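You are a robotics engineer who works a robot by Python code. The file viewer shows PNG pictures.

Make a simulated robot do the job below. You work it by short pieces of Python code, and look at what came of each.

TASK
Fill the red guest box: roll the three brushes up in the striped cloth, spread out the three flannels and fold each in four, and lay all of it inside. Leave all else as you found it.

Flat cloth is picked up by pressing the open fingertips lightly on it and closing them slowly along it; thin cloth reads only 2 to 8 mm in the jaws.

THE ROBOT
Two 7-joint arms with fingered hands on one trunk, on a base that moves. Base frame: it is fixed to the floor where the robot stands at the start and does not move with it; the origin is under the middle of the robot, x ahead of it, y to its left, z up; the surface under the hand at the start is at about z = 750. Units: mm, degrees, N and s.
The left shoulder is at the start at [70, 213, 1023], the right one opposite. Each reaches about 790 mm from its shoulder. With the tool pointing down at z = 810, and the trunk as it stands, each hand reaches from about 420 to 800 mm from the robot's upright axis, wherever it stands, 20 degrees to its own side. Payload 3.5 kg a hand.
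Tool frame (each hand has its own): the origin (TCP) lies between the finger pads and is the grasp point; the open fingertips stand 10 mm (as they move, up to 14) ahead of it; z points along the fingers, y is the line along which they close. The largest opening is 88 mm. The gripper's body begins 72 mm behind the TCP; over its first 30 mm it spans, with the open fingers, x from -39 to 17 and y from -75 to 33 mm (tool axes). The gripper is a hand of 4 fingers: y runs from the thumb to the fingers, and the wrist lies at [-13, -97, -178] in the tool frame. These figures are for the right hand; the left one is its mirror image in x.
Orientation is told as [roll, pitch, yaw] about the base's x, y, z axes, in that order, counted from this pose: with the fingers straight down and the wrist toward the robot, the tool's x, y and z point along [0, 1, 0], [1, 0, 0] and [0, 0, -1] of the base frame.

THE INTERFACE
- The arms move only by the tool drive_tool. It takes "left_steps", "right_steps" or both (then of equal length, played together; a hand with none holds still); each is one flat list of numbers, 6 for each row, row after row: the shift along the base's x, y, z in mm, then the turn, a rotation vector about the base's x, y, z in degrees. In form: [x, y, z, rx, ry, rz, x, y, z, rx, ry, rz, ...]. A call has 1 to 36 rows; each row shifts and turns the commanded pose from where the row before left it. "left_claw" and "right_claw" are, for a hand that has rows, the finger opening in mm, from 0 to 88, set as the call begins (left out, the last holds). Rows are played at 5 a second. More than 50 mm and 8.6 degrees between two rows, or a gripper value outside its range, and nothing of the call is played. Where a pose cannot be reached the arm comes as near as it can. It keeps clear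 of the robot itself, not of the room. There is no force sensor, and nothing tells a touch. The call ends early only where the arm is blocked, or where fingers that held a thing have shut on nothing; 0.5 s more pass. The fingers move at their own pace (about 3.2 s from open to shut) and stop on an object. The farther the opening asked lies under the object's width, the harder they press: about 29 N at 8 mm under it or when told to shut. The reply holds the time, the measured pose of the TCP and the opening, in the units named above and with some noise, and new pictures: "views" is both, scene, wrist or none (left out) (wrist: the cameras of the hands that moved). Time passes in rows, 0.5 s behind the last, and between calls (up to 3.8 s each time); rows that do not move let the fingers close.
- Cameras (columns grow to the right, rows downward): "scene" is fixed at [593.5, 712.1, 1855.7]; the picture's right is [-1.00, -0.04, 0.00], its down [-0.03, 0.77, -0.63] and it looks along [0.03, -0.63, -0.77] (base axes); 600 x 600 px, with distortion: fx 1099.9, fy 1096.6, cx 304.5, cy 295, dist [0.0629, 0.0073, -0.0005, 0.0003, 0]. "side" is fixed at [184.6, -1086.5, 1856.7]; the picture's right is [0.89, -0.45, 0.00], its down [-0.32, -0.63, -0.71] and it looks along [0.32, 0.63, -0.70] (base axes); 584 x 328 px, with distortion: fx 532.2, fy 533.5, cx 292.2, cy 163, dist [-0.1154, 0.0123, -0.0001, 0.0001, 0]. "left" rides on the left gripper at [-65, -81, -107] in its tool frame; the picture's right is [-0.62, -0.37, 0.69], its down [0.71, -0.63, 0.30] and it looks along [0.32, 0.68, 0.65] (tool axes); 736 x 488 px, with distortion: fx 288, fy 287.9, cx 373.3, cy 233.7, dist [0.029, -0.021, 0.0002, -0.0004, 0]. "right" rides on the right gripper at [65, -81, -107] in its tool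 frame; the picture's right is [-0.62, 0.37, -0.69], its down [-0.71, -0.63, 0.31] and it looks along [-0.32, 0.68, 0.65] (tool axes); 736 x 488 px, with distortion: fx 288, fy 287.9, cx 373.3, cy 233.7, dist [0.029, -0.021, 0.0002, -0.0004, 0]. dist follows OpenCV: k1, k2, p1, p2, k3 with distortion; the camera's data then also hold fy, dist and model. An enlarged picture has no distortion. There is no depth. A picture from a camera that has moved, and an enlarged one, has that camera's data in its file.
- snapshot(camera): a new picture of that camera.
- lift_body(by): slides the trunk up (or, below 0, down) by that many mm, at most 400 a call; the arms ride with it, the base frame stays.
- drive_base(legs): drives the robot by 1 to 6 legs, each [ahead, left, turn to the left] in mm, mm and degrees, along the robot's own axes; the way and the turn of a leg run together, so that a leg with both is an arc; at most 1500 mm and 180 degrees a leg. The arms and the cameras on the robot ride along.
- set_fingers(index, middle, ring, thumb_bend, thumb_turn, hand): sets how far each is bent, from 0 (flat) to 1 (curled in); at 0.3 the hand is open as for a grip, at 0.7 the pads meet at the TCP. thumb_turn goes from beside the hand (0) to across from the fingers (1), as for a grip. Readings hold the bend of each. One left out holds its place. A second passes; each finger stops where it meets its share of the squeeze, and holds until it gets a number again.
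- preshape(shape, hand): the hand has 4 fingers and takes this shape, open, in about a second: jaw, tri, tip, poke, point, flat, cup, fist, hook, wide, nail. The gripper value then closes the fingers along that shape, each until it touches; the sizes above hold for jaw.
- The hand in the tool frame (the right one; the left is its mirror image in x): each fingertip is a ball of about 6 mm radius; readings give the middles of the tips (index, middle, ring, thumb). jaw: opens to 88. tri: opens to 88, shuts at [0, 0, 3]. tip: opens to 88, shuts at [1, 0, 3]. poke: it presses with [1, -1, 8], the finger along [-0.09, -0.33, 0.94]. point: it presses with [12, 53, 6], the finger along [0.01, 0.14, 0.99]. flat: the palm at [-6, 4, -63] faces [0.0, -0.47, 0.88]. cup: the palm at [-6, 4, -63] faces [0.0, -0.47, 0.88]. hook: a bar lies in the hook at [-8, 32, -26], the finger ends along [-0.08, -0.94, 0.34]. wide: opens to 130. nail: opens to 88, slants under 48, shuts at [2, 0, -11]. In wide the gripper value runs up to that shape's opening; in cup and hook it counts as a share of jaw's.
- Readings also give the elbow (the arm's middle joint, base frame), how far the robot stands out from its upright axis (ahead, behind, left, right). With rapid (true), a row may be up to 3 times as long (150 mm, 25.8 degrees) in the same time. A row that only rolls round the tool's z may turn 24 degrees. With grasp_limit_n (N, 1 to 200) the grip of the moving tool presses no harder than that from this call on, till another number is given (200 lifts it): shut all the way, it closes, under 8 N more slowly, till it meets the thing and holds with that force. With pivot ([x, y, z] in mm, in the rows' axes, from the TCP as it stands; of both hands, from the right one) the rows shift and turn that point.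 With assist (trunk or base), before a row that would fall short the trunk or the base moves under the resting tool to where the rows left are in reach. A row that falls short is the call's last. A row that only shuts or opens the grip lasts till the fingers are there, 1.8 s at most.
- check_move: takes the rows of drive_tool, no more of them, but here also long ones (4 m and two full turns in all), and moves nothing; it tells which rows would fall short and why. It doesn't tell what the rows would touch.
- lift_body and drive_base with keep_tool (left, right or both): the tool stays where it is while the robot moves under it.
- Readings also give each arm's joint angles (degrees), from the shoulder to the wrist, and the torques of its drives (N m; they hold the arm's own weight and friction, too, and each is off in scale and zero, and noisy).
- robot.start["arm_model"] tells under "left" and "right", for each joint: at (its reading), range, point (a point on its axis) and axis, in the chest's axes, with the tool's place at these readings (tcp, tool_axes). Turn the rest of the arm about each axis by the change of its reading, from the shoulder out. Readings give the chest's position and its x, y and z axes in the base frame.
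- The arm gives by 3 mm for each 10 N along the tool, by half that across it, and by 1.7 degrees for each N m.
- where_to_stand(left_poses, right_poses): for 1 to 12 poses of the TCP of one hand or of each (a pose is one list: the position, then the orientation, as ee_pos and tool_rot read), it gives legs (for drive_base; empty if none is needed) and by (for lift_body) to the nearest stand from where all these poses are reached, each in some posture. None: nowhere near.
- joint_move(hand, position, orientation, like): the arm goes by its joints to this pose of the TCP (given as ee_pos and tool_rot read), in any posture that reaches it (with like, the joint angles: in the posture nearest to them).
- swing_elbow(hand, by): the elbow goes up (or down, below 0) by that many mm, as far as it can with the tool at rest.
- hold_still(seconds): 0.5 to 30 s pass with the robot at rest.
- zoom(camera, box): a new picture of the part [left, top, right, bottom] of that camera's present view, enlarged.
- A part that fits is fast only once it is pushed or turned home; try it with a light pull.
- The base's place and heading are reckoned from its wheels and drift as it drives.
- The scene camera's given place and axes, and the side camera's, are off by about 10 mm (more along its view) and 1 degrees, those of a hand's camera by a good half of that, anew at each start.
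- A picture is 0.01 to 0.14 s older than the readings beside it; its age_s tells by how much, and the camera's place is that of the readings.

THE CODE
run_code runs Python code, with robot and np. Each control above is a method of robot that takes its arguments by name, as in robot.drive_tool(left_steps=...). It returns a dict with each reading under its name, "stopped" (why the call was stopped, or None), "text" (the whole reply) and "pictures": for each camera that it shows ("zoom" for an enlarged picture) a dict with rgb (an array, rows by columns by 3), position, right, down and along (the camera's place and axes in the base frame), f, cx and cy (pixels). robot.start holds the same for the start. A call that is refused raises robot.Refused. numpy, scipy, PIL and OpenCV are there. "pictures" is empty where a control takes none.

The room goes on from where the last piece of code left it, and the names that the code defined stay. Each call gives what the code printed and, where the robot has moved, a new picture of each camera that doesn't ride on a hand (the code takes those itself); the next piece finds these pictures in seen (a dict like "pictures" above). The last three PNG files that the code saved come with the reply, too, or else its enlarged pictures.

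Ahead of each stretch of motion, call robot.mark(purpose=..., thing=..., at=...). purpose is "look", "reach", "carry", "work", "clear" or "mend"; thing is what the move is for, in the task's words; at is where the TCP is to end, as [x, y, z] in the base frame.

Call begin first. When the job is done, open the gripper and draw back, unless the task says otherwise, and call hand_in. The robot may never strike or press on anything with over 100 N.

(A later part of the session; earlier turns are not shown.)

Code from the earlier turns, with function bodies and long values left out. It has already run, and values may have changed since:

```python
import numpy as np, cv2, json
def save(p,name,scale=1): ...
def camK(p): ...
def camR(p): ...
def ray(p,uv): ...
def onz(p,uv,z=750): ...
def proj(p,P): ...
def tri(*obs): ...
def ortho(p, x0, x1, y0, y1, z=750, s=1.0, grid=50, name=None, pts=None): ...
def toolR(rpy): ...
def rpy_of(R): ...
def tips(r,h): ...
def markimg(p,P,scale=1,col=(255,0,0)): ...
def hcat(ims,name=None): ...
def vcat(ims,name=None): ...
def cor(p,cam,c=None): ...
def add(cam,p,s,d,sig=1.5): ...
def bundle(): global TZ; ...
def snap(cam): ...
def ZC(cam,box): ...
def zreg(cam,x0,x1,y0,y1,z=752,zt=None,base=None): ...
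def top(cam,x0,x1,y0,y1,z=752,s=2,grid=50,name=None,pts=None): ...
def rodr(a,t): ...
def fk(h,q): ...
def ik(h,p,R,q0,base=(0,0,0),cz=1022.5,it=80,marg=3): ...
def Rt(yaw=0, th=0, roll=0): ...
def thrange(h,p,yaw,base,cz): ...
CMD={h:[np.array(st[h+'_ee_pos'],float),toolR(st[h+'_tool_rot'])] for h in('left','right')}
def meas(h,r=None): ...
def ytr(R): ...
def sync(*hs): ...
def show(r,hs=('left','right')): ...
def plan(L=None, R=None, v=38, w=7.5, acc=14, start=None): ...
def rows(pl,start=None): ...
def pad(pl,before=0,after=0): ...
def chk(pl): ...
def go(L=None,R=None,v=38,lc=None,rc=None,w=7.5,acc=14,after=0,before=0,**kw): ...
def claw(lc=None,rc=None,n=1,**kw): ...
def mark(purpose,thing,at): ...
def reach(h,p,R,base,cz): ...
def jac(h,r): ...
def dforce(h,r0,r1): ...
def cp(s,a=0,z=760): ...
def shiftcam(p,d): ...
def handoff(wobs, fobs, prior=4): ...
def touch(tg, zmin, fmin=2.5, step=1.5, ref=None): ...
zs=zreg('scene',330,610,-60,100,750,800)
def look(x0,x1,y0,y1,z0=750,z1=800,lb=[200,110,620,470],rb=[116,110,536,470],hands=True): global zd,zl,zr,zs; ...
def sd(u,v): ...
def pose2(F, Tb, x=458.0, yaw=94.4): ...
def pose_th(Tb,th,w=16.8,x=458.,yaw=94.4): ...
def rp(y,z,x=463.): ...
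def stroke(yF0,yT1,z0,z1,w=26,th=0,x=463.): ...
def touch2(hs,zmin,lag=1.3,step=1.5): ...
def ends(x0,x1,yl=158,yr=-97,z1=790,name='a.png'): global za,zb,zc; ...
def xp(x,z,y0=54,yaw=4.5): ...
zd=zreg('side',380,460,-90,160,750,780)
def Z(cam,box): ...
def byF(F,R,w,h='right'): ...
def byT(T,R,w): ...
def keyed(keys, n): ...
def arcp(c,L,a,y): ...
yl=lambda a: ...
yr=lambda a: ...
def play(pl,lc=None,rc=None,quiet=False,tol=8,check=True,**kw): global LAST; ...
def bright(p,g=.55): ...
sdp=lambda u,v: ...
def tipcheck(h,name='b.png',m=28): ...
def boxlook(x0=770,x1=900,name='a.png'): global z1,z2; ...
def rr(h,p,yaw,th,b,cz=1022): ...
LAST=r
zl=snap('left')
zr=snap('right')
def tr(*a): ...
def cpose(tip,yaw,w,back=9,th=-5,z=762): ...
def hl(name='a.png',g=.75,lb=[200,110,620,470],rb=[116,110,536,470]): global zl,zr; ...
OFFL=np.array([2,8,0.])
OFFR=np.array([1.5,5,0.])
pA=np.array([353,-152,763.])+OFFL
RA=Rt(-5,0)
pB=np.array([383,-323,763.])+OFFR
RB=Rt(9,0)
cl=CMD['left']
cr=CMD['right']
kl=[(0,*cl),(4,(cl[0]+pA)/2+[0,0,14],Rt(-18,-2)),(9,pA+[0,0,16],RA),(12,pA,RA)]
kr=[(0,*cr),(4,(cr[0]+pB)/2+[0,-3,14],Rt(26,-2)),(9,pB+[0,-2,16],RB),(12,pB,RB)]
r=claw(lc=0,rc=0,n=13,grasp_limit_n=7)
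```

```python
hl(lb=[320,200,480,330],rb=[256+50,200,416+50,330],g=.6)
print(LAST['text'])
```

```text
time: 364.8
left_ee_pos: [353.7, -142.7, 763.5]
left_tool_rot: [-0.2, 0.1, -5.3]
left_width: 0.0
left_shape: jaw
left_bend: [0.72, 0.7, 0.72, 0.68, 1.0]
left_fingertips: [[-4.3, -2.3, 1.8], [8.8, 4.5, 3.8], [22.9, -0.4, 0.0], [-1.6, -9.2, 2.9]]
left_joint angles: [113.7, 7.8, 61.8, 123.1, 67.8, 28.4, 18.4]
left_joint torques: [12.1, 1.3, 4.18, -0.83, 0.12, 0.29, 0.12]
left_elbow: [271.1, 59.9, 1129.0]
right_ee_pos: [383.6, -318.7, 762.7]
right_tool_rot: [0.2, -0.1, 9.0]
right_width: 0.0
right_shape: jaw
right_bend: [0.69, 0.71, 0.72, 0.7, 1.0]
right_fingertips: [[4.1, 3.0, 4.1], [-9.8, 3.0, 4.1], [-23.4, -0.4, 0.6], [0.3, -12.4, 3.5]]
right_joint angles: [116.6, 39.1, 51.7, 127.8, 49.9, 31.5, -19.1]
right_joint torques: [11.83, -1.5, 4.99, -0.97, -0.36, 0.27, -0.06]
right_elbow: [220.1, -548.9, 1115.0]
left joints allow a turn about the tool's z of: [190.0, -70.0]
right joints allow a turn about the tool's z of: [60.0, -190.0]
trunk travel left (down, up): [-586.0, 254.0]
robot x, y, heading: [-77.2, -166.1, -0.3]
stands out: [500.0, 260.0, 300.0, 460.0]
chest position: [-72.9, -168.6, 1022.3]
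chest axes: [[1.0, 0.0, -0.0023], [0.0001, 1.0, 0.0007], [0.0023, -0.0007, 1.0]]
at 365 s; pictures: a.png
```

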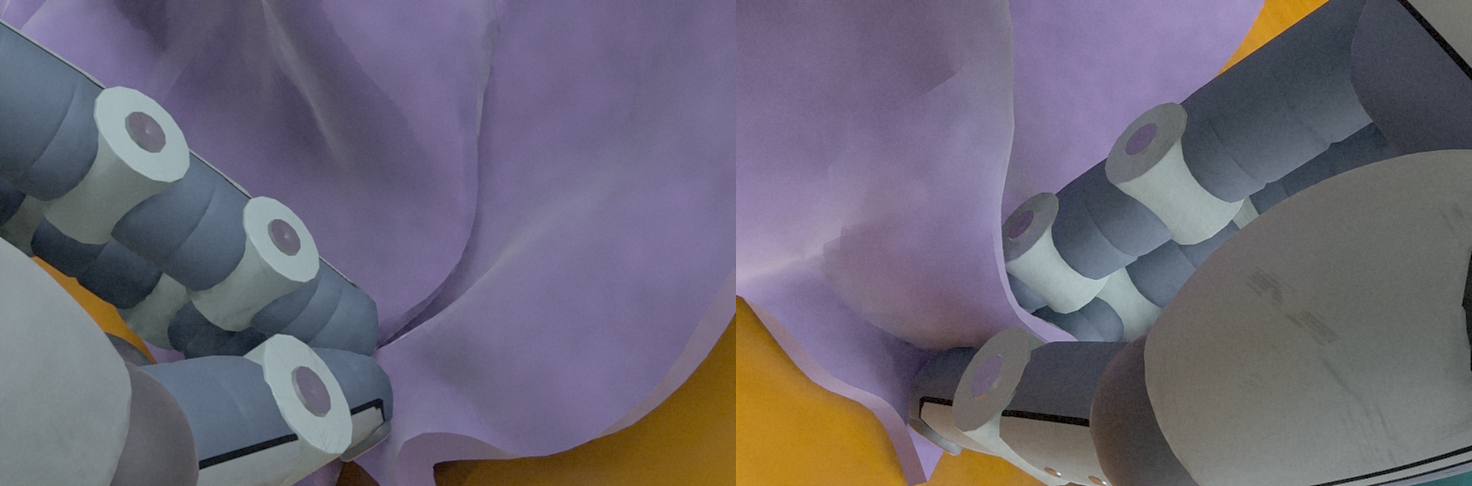

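```python
mark('work','purple flannel',CMD['right'][0]+[0,0,30])
pl=plan(L=[(CMD['left'][0]+[0,0,32],None)],R=[(CMD['right'][0]+[0,0,32],None)],v=8,acc=4)
r=play(pad(pl,2,0),lc=0,rc=0,grasp_limit_n=15)
for h in ('left','right'): print(h,r[h+'_fingertips'])
hl()
```

```text
t 367.1 stopped: None base [-77.2, -166.1, -0.3] chest [-72.2, -168.4, 1022.3]
  left [ 354.3 -143.1  793.9] ytr [-5.3  0.1 -0.3] err [-0.7  0.9  0.4] w 0.0 q [118, 9, 65, 125, 69, 23, 19]
  right [ 384.2 -318.6  794.1] ytr [ 9.  -0.1  0.3] err [-0.3 -0.6  0.6] w 0.0 q [122, 40, 53, 129, 53, 26, -16]
left [[-4.6, -3.0, 2.1], [10.2, 4.1, 5.6], [22.9, -0.4, 0.0], [1.5, -6.0, 1.2]]
right [[7.1, 2.6, 2.5], [-8.9, 2.8, 4.0], [-23.4, -0.4, 0.6], [0.1, -10.9, 4.2]]
at 367 s; pictures: scene, side, a.png
```

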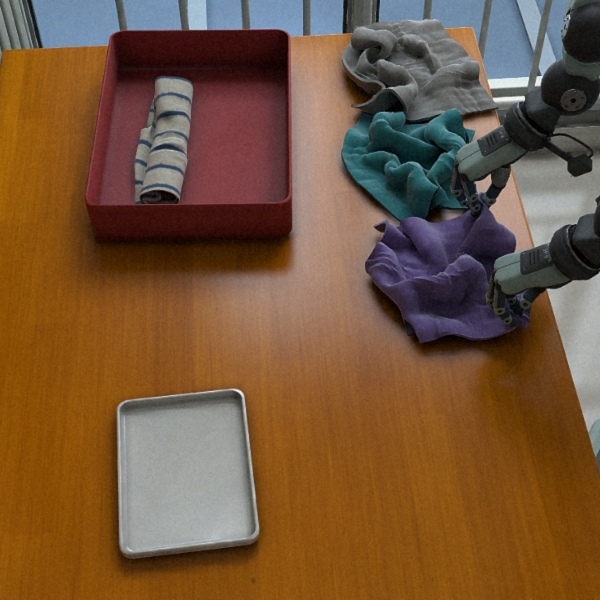

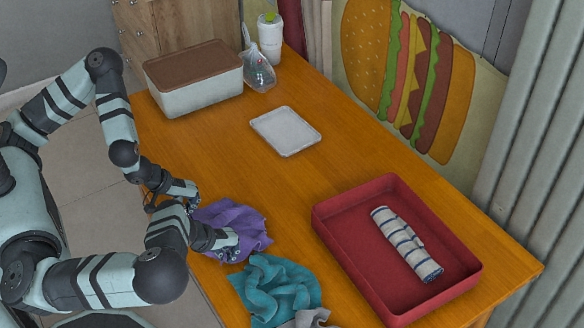

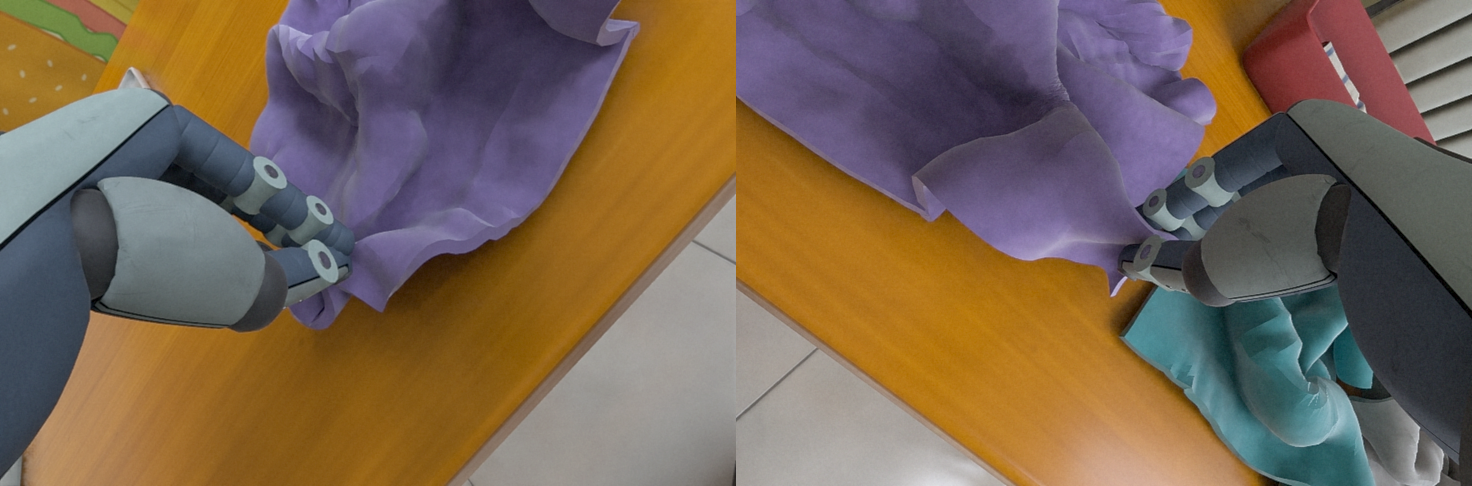

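```python
pl=plan(L=[([400,-105,900],Rt(-3,0)),([520,-42,1050],Rt(0,0))],R=[([410,-305,900],Rt(5,0)),([520,-257,1050],Rt(0,0))],v=24,acc=6)
mark('work','purple flannel',[520,-257,1050])
r=play(pl)
for h in ('left','right'): print(h,r[h+'_fingertips'])
look(400,640,-330,30,750,1080,lb=[150,0,736,488],rb=[0,0,586,488])
```

```text
t 371.8 stopped: None base [-77.2, -166.1, -0.3] chest [-71.9, -167.5, 1021.9]
  left [ 519.2  -41.1 1050.6] ytr [ 0.1  0.  -0.1] err [-0.8  0.9  0.6] w 0.0 q [140, 16, 60, 73, 68, -19, -32]
  right [ 519.1 -258.  1050.1] ytr [ 0.  -0.1  0.1] err [-0.9 -1.   0.1] w 0.0 q [140, 10, 59, 71, 66, -21, -28]
left [[-4.6, -3.0, 2.1], [10.2, 4.1, 5.6], [22.9, -0.4, 0.0], [1.5, -6.0, 1.2]]
right [[7.1, 2.6, 2.5], [-8.9, 2.8, 4.0], [-23.4, -0.4, 0.6], [0.1, -10.9, 4.2]]
at 373 s; pictures: scene, side, a.png, b.png
```

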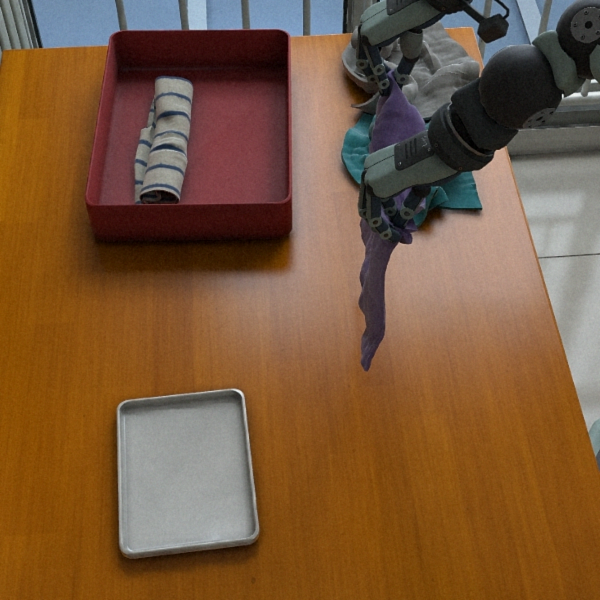

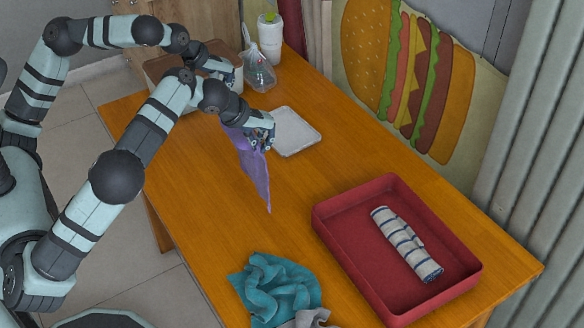

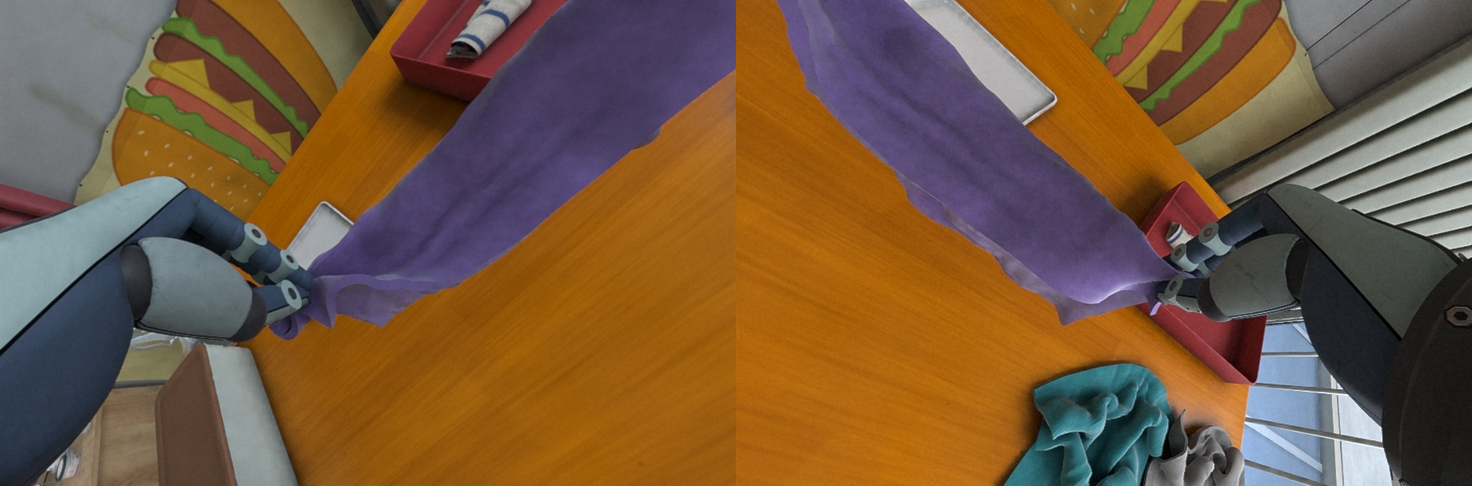

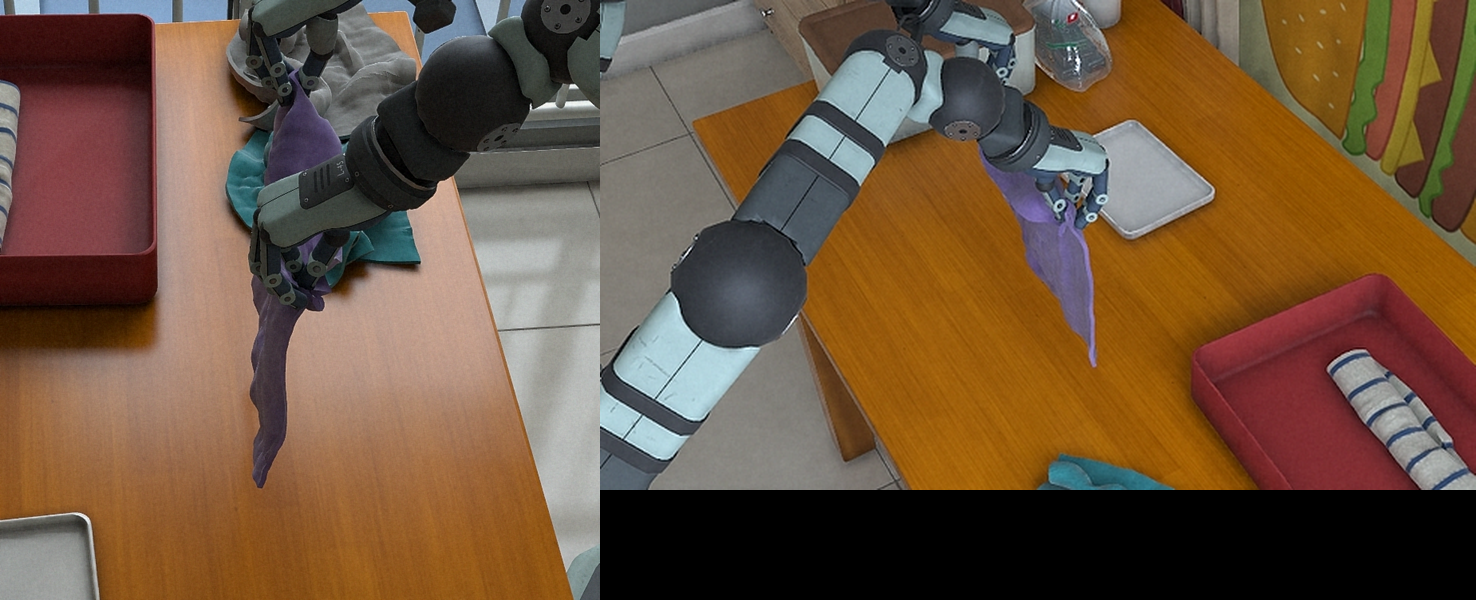

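```python
print(zl['rgb'].shape,zr['rgb'].shape,zs['rgb'].shape,zd['rgb'].shape)
sc=zl['rgb'].shape[0]/488
print('D',tr((zs,(260,488)),(zl,(381,328))))
print('C',tr((zd,sd(1094,367)),(zr,(1063-736,325))))
pl_=snap('left'); pr_=snap('right'); hcat([bright(pl_,.75),bright(pr_,.75)],'a.png')
```

```text
(486, 736, 3) (486, 736, 3) (600, 600, 3) (327, 584, 3)
D (array([534.3,   1.2, 860.2]), [3.1, 3.1])
C (array([ 522.5, -278.9,  826. ]), [1.7, 1.7])
at 373 s; pictures: a.png
```

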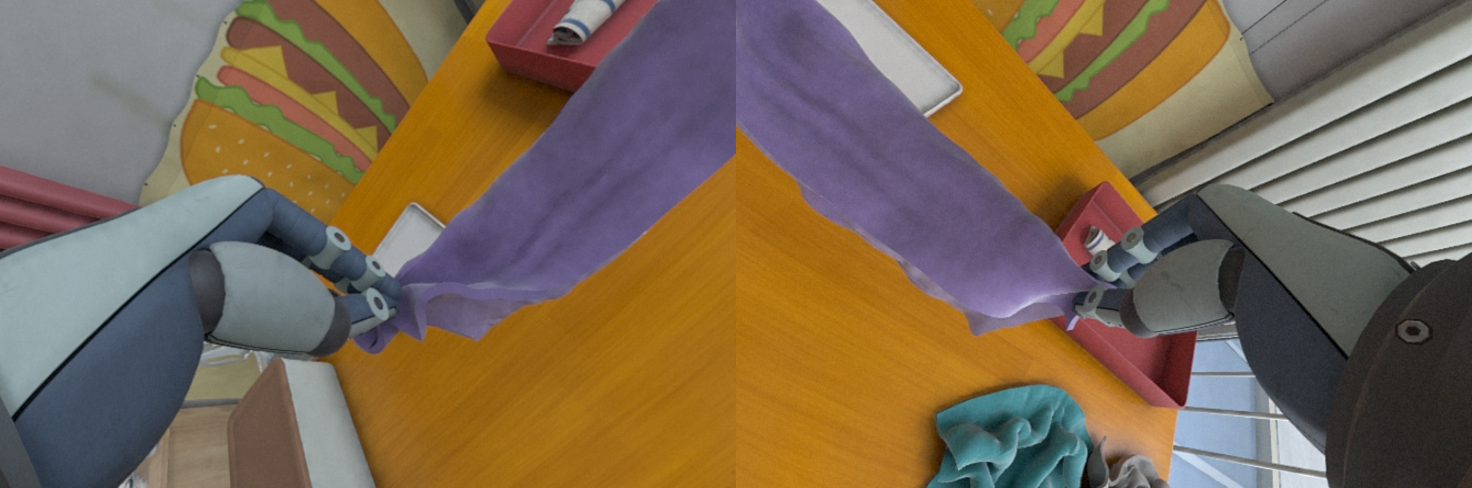

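```python
pl=plan(L=[([600,-26,966],Rt(0,0))],R=[([600,-260,998],Rt(0,0))],v=20,acc=6)
mark('work','purple flannel',[376,-260,763])
r=play(pl)
for h in ('left','right'): print(h,r[h+'_fingertips'])
look(450,680,-330,30,750,1030,lb=[150,0,736,488],rb=[0,0,586,488])
```

```text
t 375.9 stopped: None base [-77.2, -166.1, -0.3] chest [-71.0, -167.4, 1022.1]
  left [599.9 -25.7 966.1] ytr [ 0.1  0.  -0.1] err [-0.1  0.3  0.1] w 0.0 q [125, 11, 53, 56, 56, -18, -38]
  right [ 599.7 -260.4  998.8] ytr [ 0.1 -0.2 -0. ] err [-0.3 -0.4  0.8] w 0.0 q [127, 0, 49, 46, 57, -26, -36]
left [[-4.6, -3.0, 2.1], [10.2, 4.1, 5.6], [22.9, -0.4, 0.0], [3.1, -6.6, 1.8]]
right [[7.1, 2.6, 2.5], [-8.9, 2.8, 4.0], [-23.4, -0.4, 0.6], [0.1, -10.9, 4.2]]
at 377 s; pictures: scene, side, a.png, b.png
```

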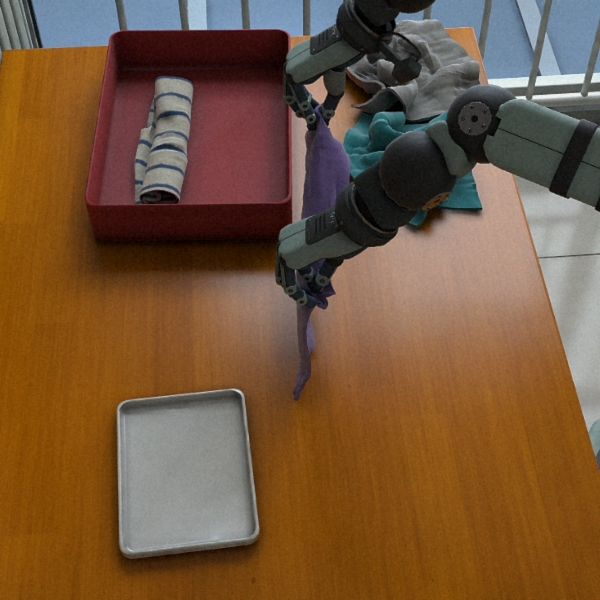

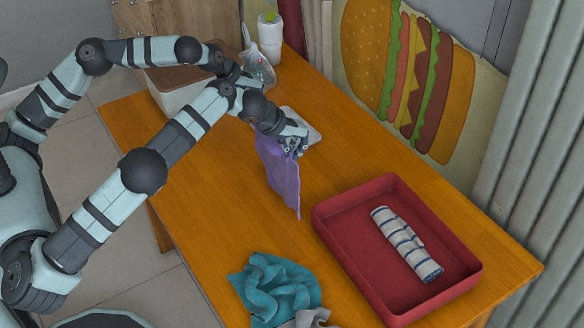

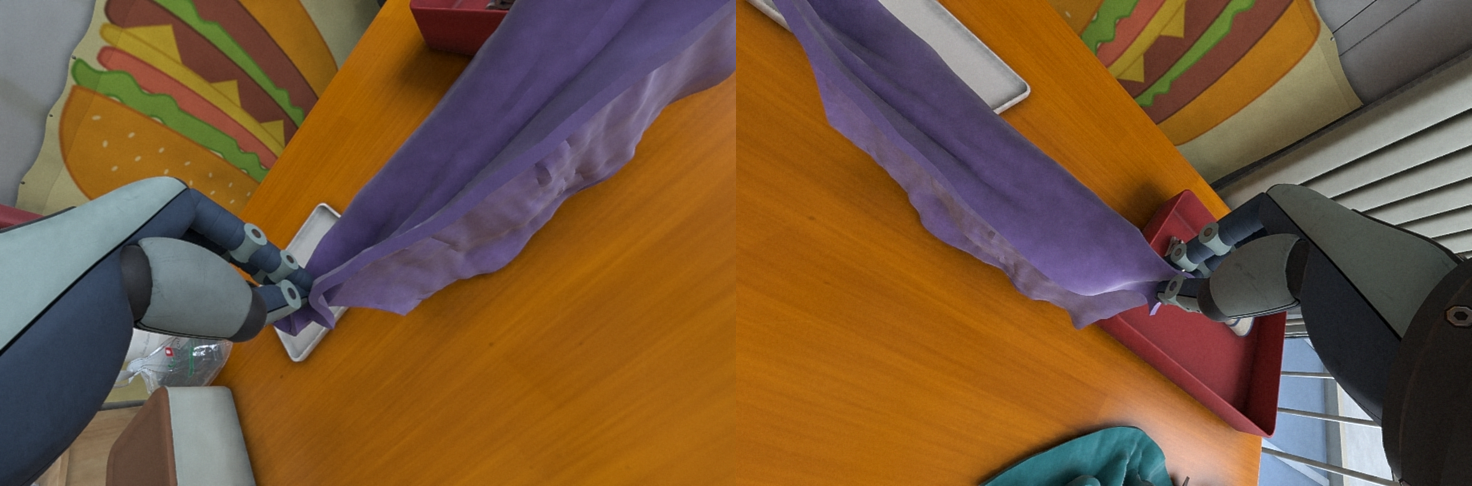

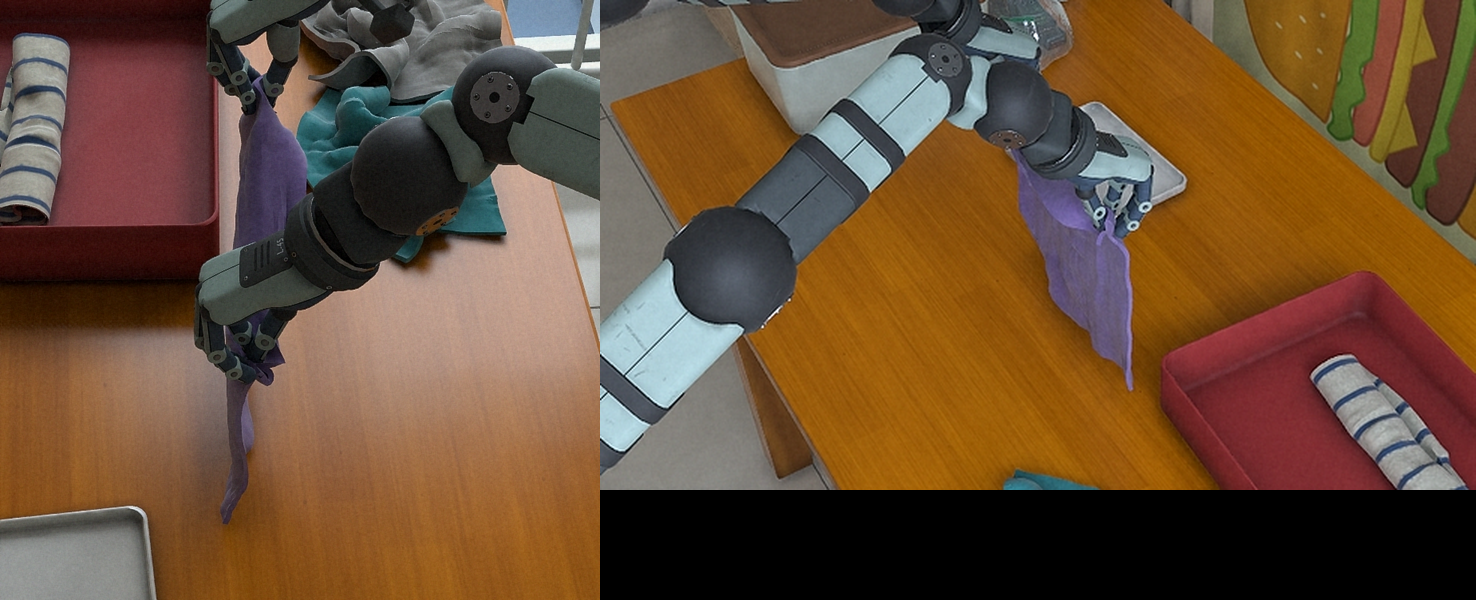

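```python
print('D',tr((zs,(226,523)),(zl,(405,316))))
print('C',tr((zd,sd(1131,389)),(zr,(1078-736,330))))
pl=plan(L=[([584,-26,935],None),([500,-26,838],None),([432,-26,778],None),([410,-26,764],None)],
        R=[([584,-260,967],None),([486,-260,853],None),([402,-260,779],None),([378,-260,764],None)],v=[18,22,20,10],acc=6)
r=play(pl)
for h in ('left','right'): print(h,r[h+'_fingertips'])
hl(lb=[150,0,736,488],rb=[0,0,586,488]); top('scene',280,660,-340,60,754,2,name='b.png')
```

```text
D (array([610.4, -13.6, 778.4]), [4.6, 4.6])
C (array([ 603.7, -297.9,  780.3]), [1.5, 1.5])
t 381.1 stopped: None base [-77.2, -166.1, -0.3] chest [-72.2, -167.6, 1022.2]
  left [409.1 -26.  765.2] ytr [ 0.  -0.2 -0.1] err [-0.9  0.   1.2] w 0.0 q [116, 31, 53, 122, 56, 30, -5]
  right [ 377.4 -260.8  764.8] ytr [0.2 0.  0. ] err [-0.6 -0.8  0.8] w 0.0 q [117, 19, 55, 125, 63, 30, 12]
left [[-4.6, -3.0, 2.1], [10.0, 5.3, 4.7], [22.9, -0.4, 0.0], [3.1, -6.6, 1.8]]
right [[7.1, 2.6, 2.5], [-9.3, 4.0, 4.5], [-23.4, -0.4, 0.6], [0.1, -10.9, 4.2]]
at 381 s; pictures: scene, side, a.png, b.png
```

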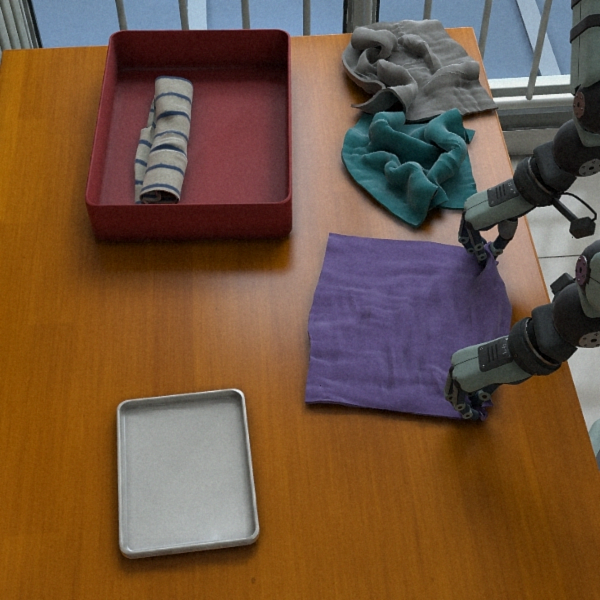

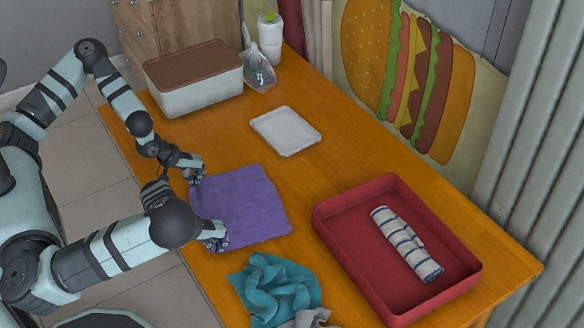

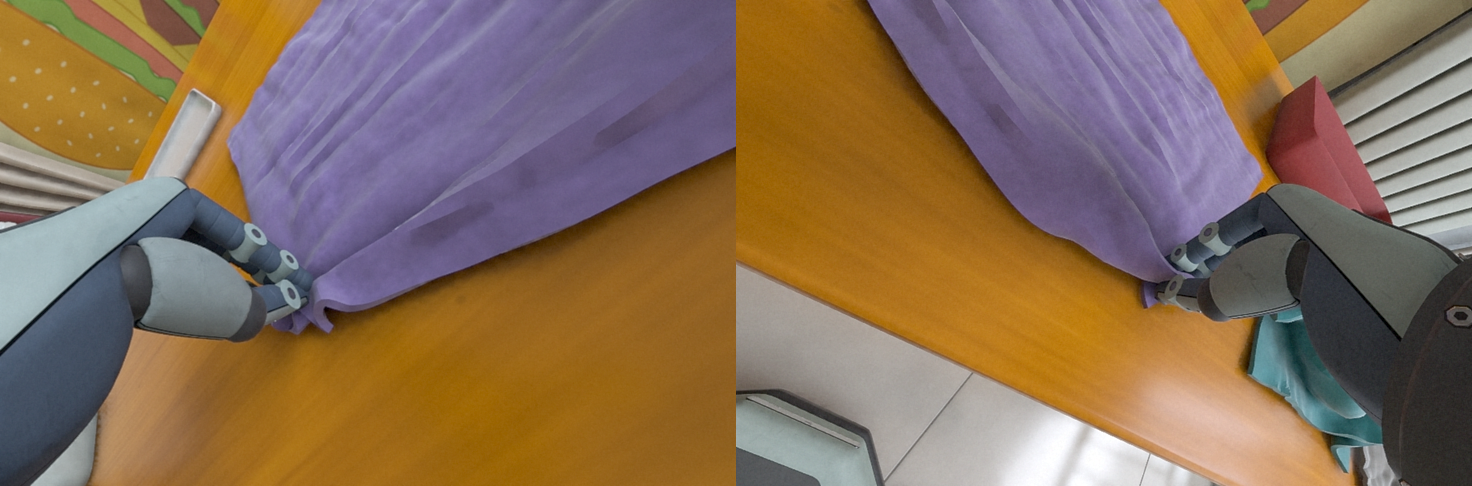

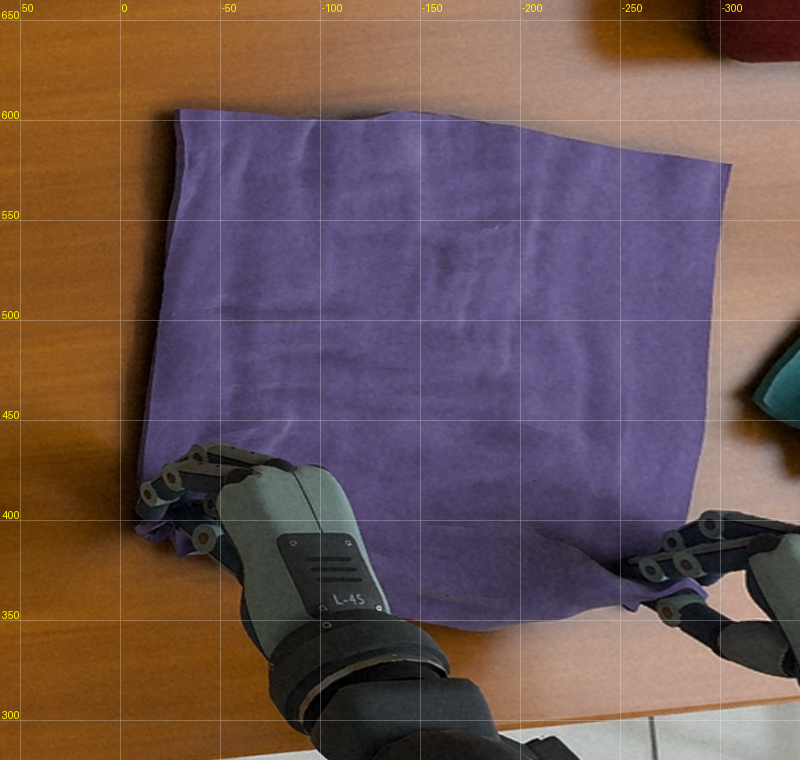

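```python
mark('work','purple flannel',[348,-259,762])
pL=CMD['left'][0].copy(); pR=CMD['right'][0].copy()
n=13
L=[(pL+np.array([-30,2,0])*min(1,(i+.3)/11.5)+[0,0,-1.5*min(1,(i+1)/2)],CMD['left'][1]) for i in range(n)]
R=[(pR+np.array([-28,1,0])*min(1,(i+.3)/11.5)+[0,0,-1.5*min(1,(i+1)/2)],CMD['right'][1]) for i in range(n)]
r=play({'left':L,'right':R},lc=60,rc=56)
hl(); top('scene',280,660,-340,60,754,2,name='b.png')
```

```text
t 384.2 stopped: None base [-77.2, -166.1, -0.3] chest [-72.3, -167.5, 1022.4]
  left [379.1 -23.  763.2] ytr [ 0.   0.  -0.1] err [-0.9  1.   0.7] w 29.0 q [117, 32, 53, 128, 60, 32, 1]
  right [ 350.  -259.4  763.5] ytr [ 0.2 -0.1 -0.1] err [ 0.  -0.4  1. ] w 59.2 q [118, 16, 55, 131, 66, 31, 21]
at 384 s; pictures: scene, side, a.png, b.png
```

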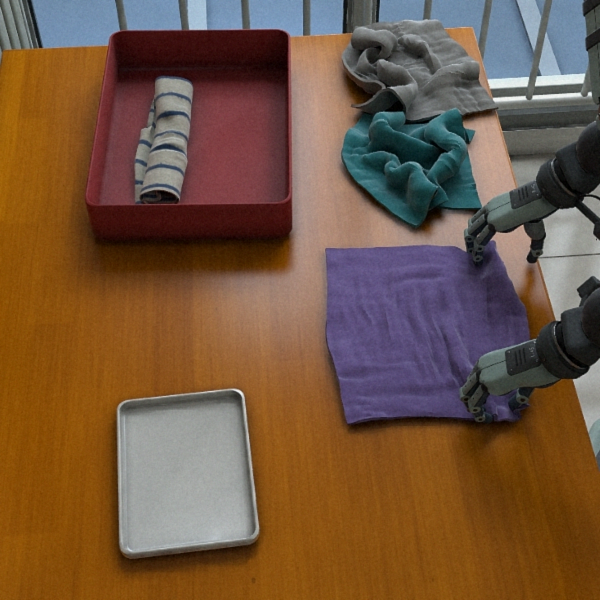

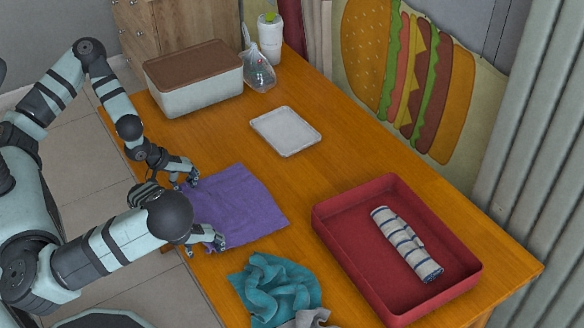

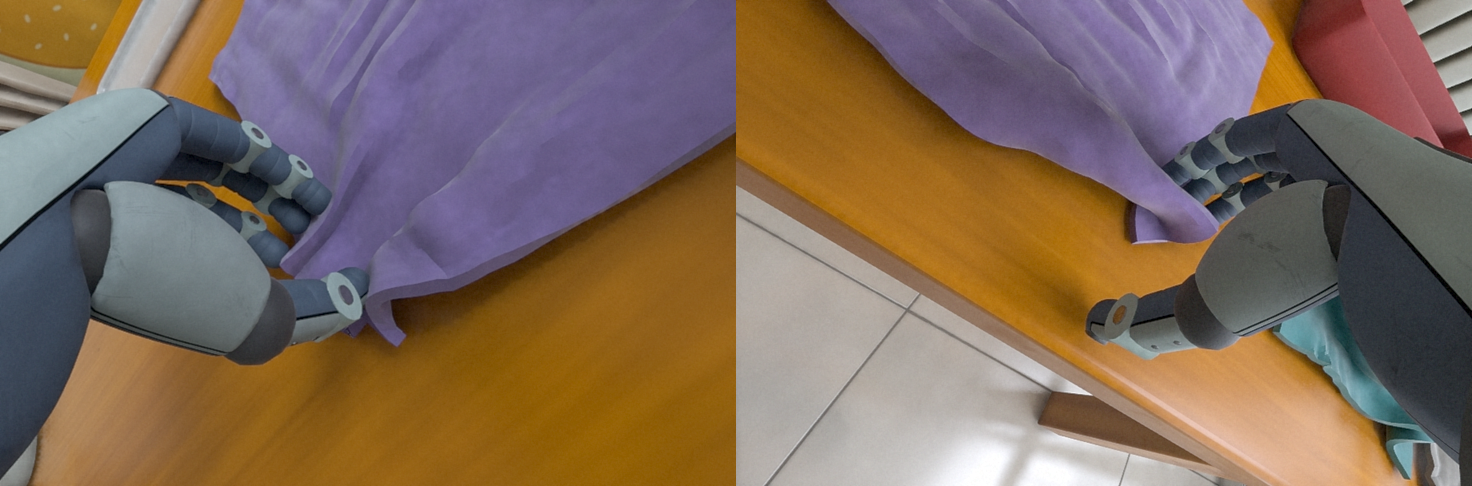

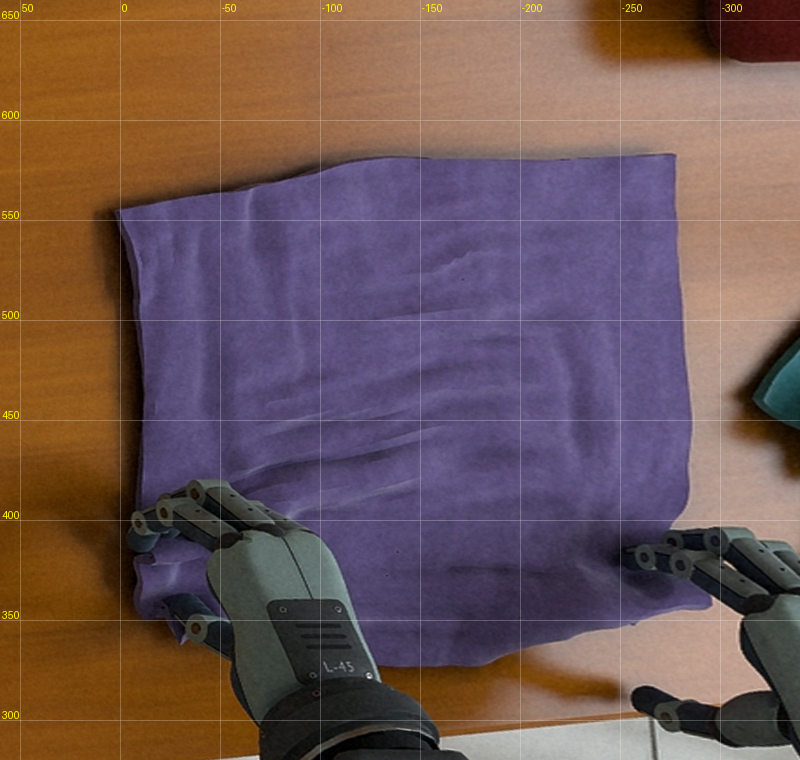

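```python
print({k:LAST[k] for k in LAST if 'bend' in k or 'fingertips' in k})
hl(lb=[300,210,480,390],rb=[300,200,460,360],g=.6)
z1=zreg('scene',320,430,-70,20,750,790); z2=zreg('scene',300,410,-310,-220,750,790); hcat([bright(z1,.6),bright(z2,.6)],'b.png')
z3=zreg('side',320,430,-70,20,750,790); save(z3,'c.png',1.5)
```

```text
{'left_bend': [0.59, 0.57, 0.63, 0.58, 1.0], 'left_fingertips': [[-4.8, 19.5, 2.8], [8.5, 20.5, 3.3], [22.8, 14.4, 0.1], [-1.0, -19.6, 2.0]], 'right_bend': [0.44, 0.45, 0.44, 0.42, 0.99], 'right_fingertips': [[5.2, 33.6, 4.0], [-8.6, 34.6, 3.2], [-23.3, 34.9, 0.4], [0.7, -35.6, 2.4]]}
at 384 s; pictures: a.png, b.png, c.png
```

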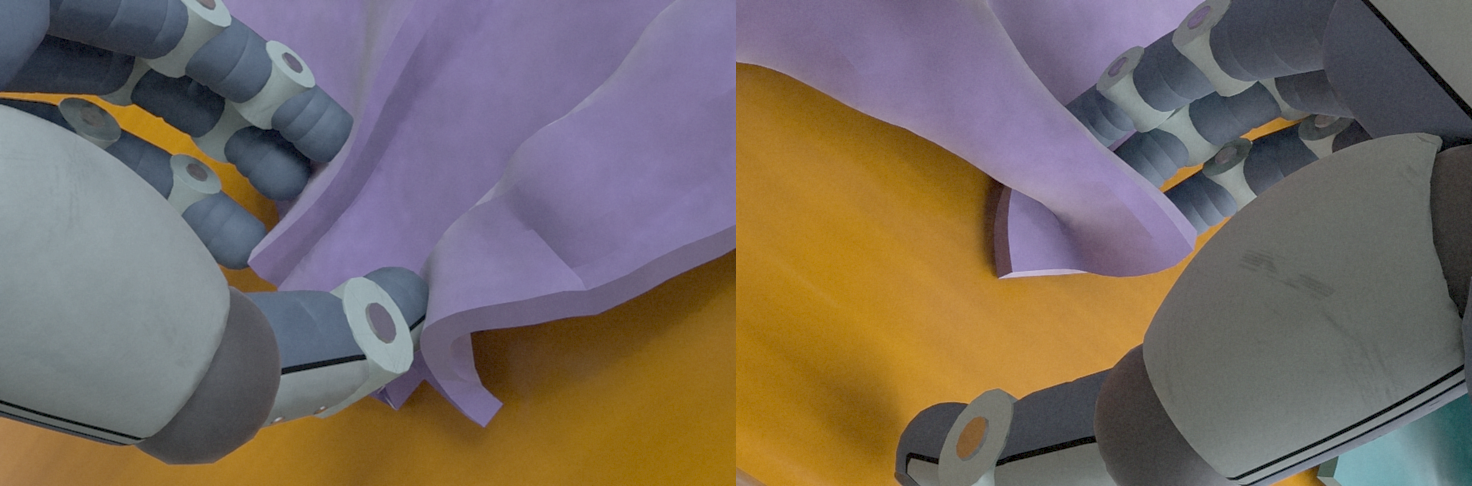

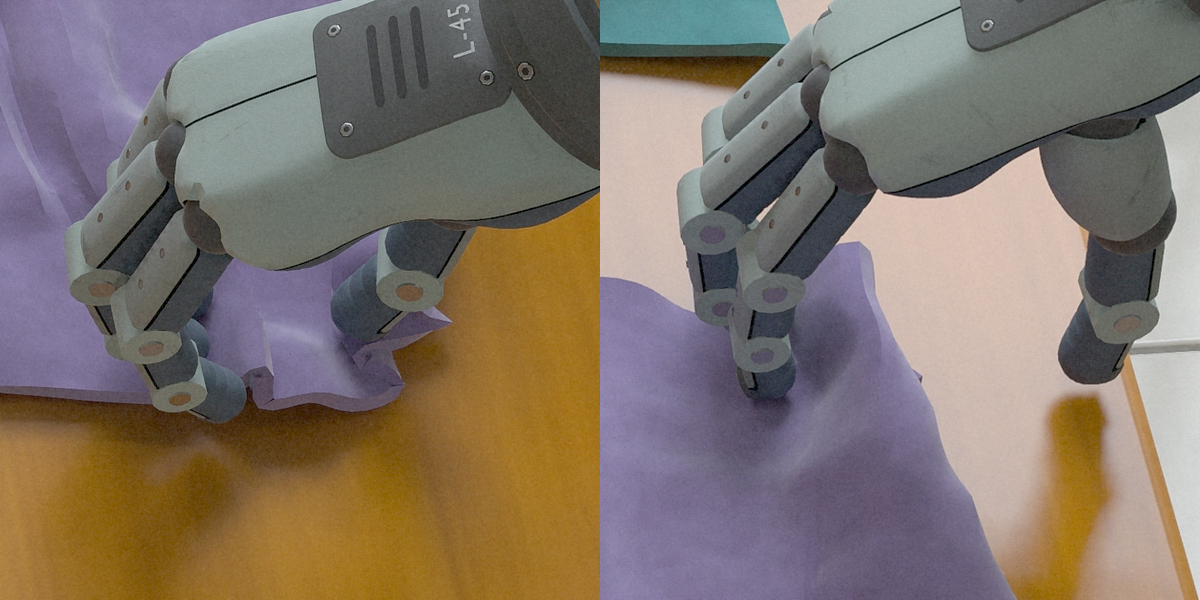

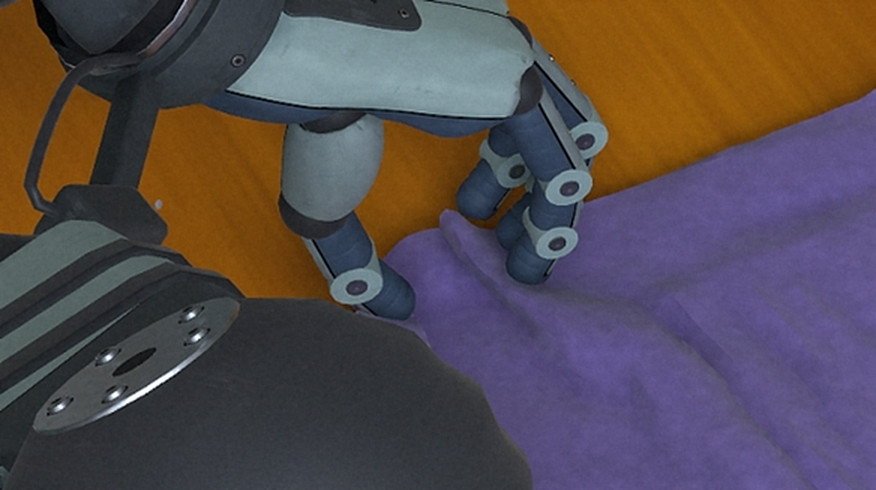

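```python
mark('clear','purple flannel',[335,-259,790])
pL=CMD['left'][0].copy(); pR=CMD['right'][0].copy()
L=keyed([(0,pL,Rt()),(2,pL+[0,0,3],Rt()),(6,pL+[-3,0,6],Rt()),(9,pL+[-6,0,24],Rt())],9)
R=keyed([(0,pR,Rt()),(2,pR+[0,0,4],Rt()),(7,pR+[-30,0,7],Rt(0,5)),(9,pR+[-32,0,24],Rt(0,5))],9)
r=play({'left':L,'right':R},lc=66,rc=56,grasp_limit_n=200)
hl(); top('scene',260,640,-340,60,754,2,name='b.png')
```

```text
t 386.6 stopped: None base [-77.2, -166.1, -0.3] chest [-72.1, -167.4, 1022.4]
  left [372.7 -23.1 786. ] ytr [-0.  -0.1 -0.1] err [-1.3  0.9 -0.5] w 65.8 q [121, 32, 54, 131, 62, 29, 4]
  right [ 317.5 -259.6  787.1] ytr [ 0.1  5.1 -0.2] err [-0.5 -0.6  0.6] w 59.2 q [123, 17, 59, 137, 67, 21, 25]
at 387 s; pictures: scene, side, a.png, b.png
```

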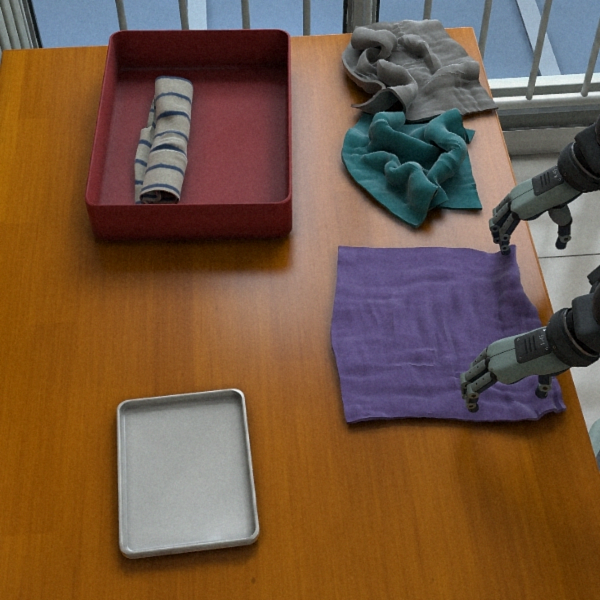

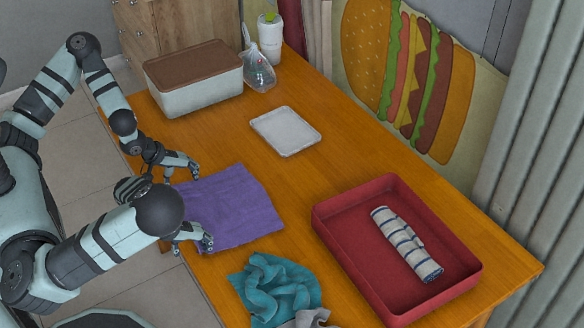

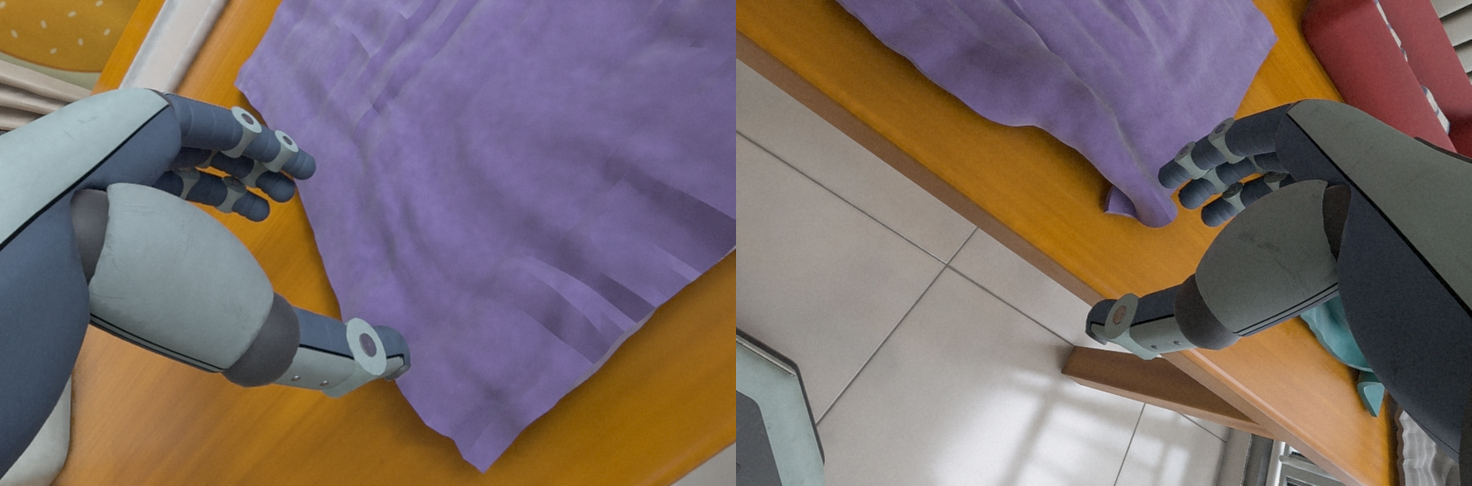

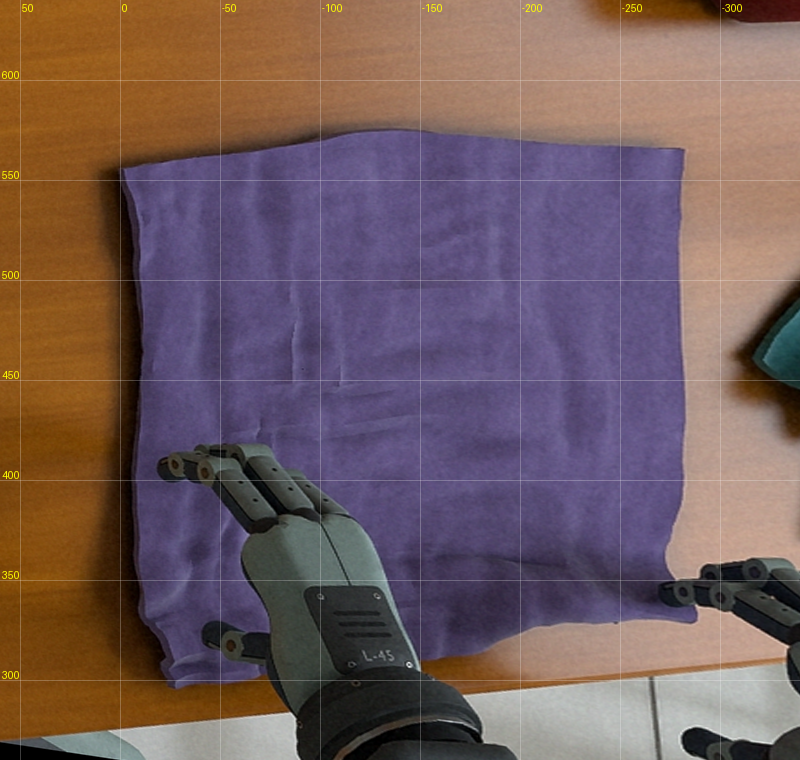

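```python
z1=ZC('right',[280,220,400,310]); z2=zreg('scene',300,390,-310,-220,750,780); hcat([bright(z1,.6),bright(z2,.6)],'a.png')
z3=zreg('side',290,400,-310,-200,750,790); save(z3,'b.png',1.5)
pl_=snap('left'); pr_=snap('right'); hcat([bright(pl_,.75),bright(pr_,.75)],'c.png')
```

```text
at 387 s; pictures: a.png, b.png, c.png
```

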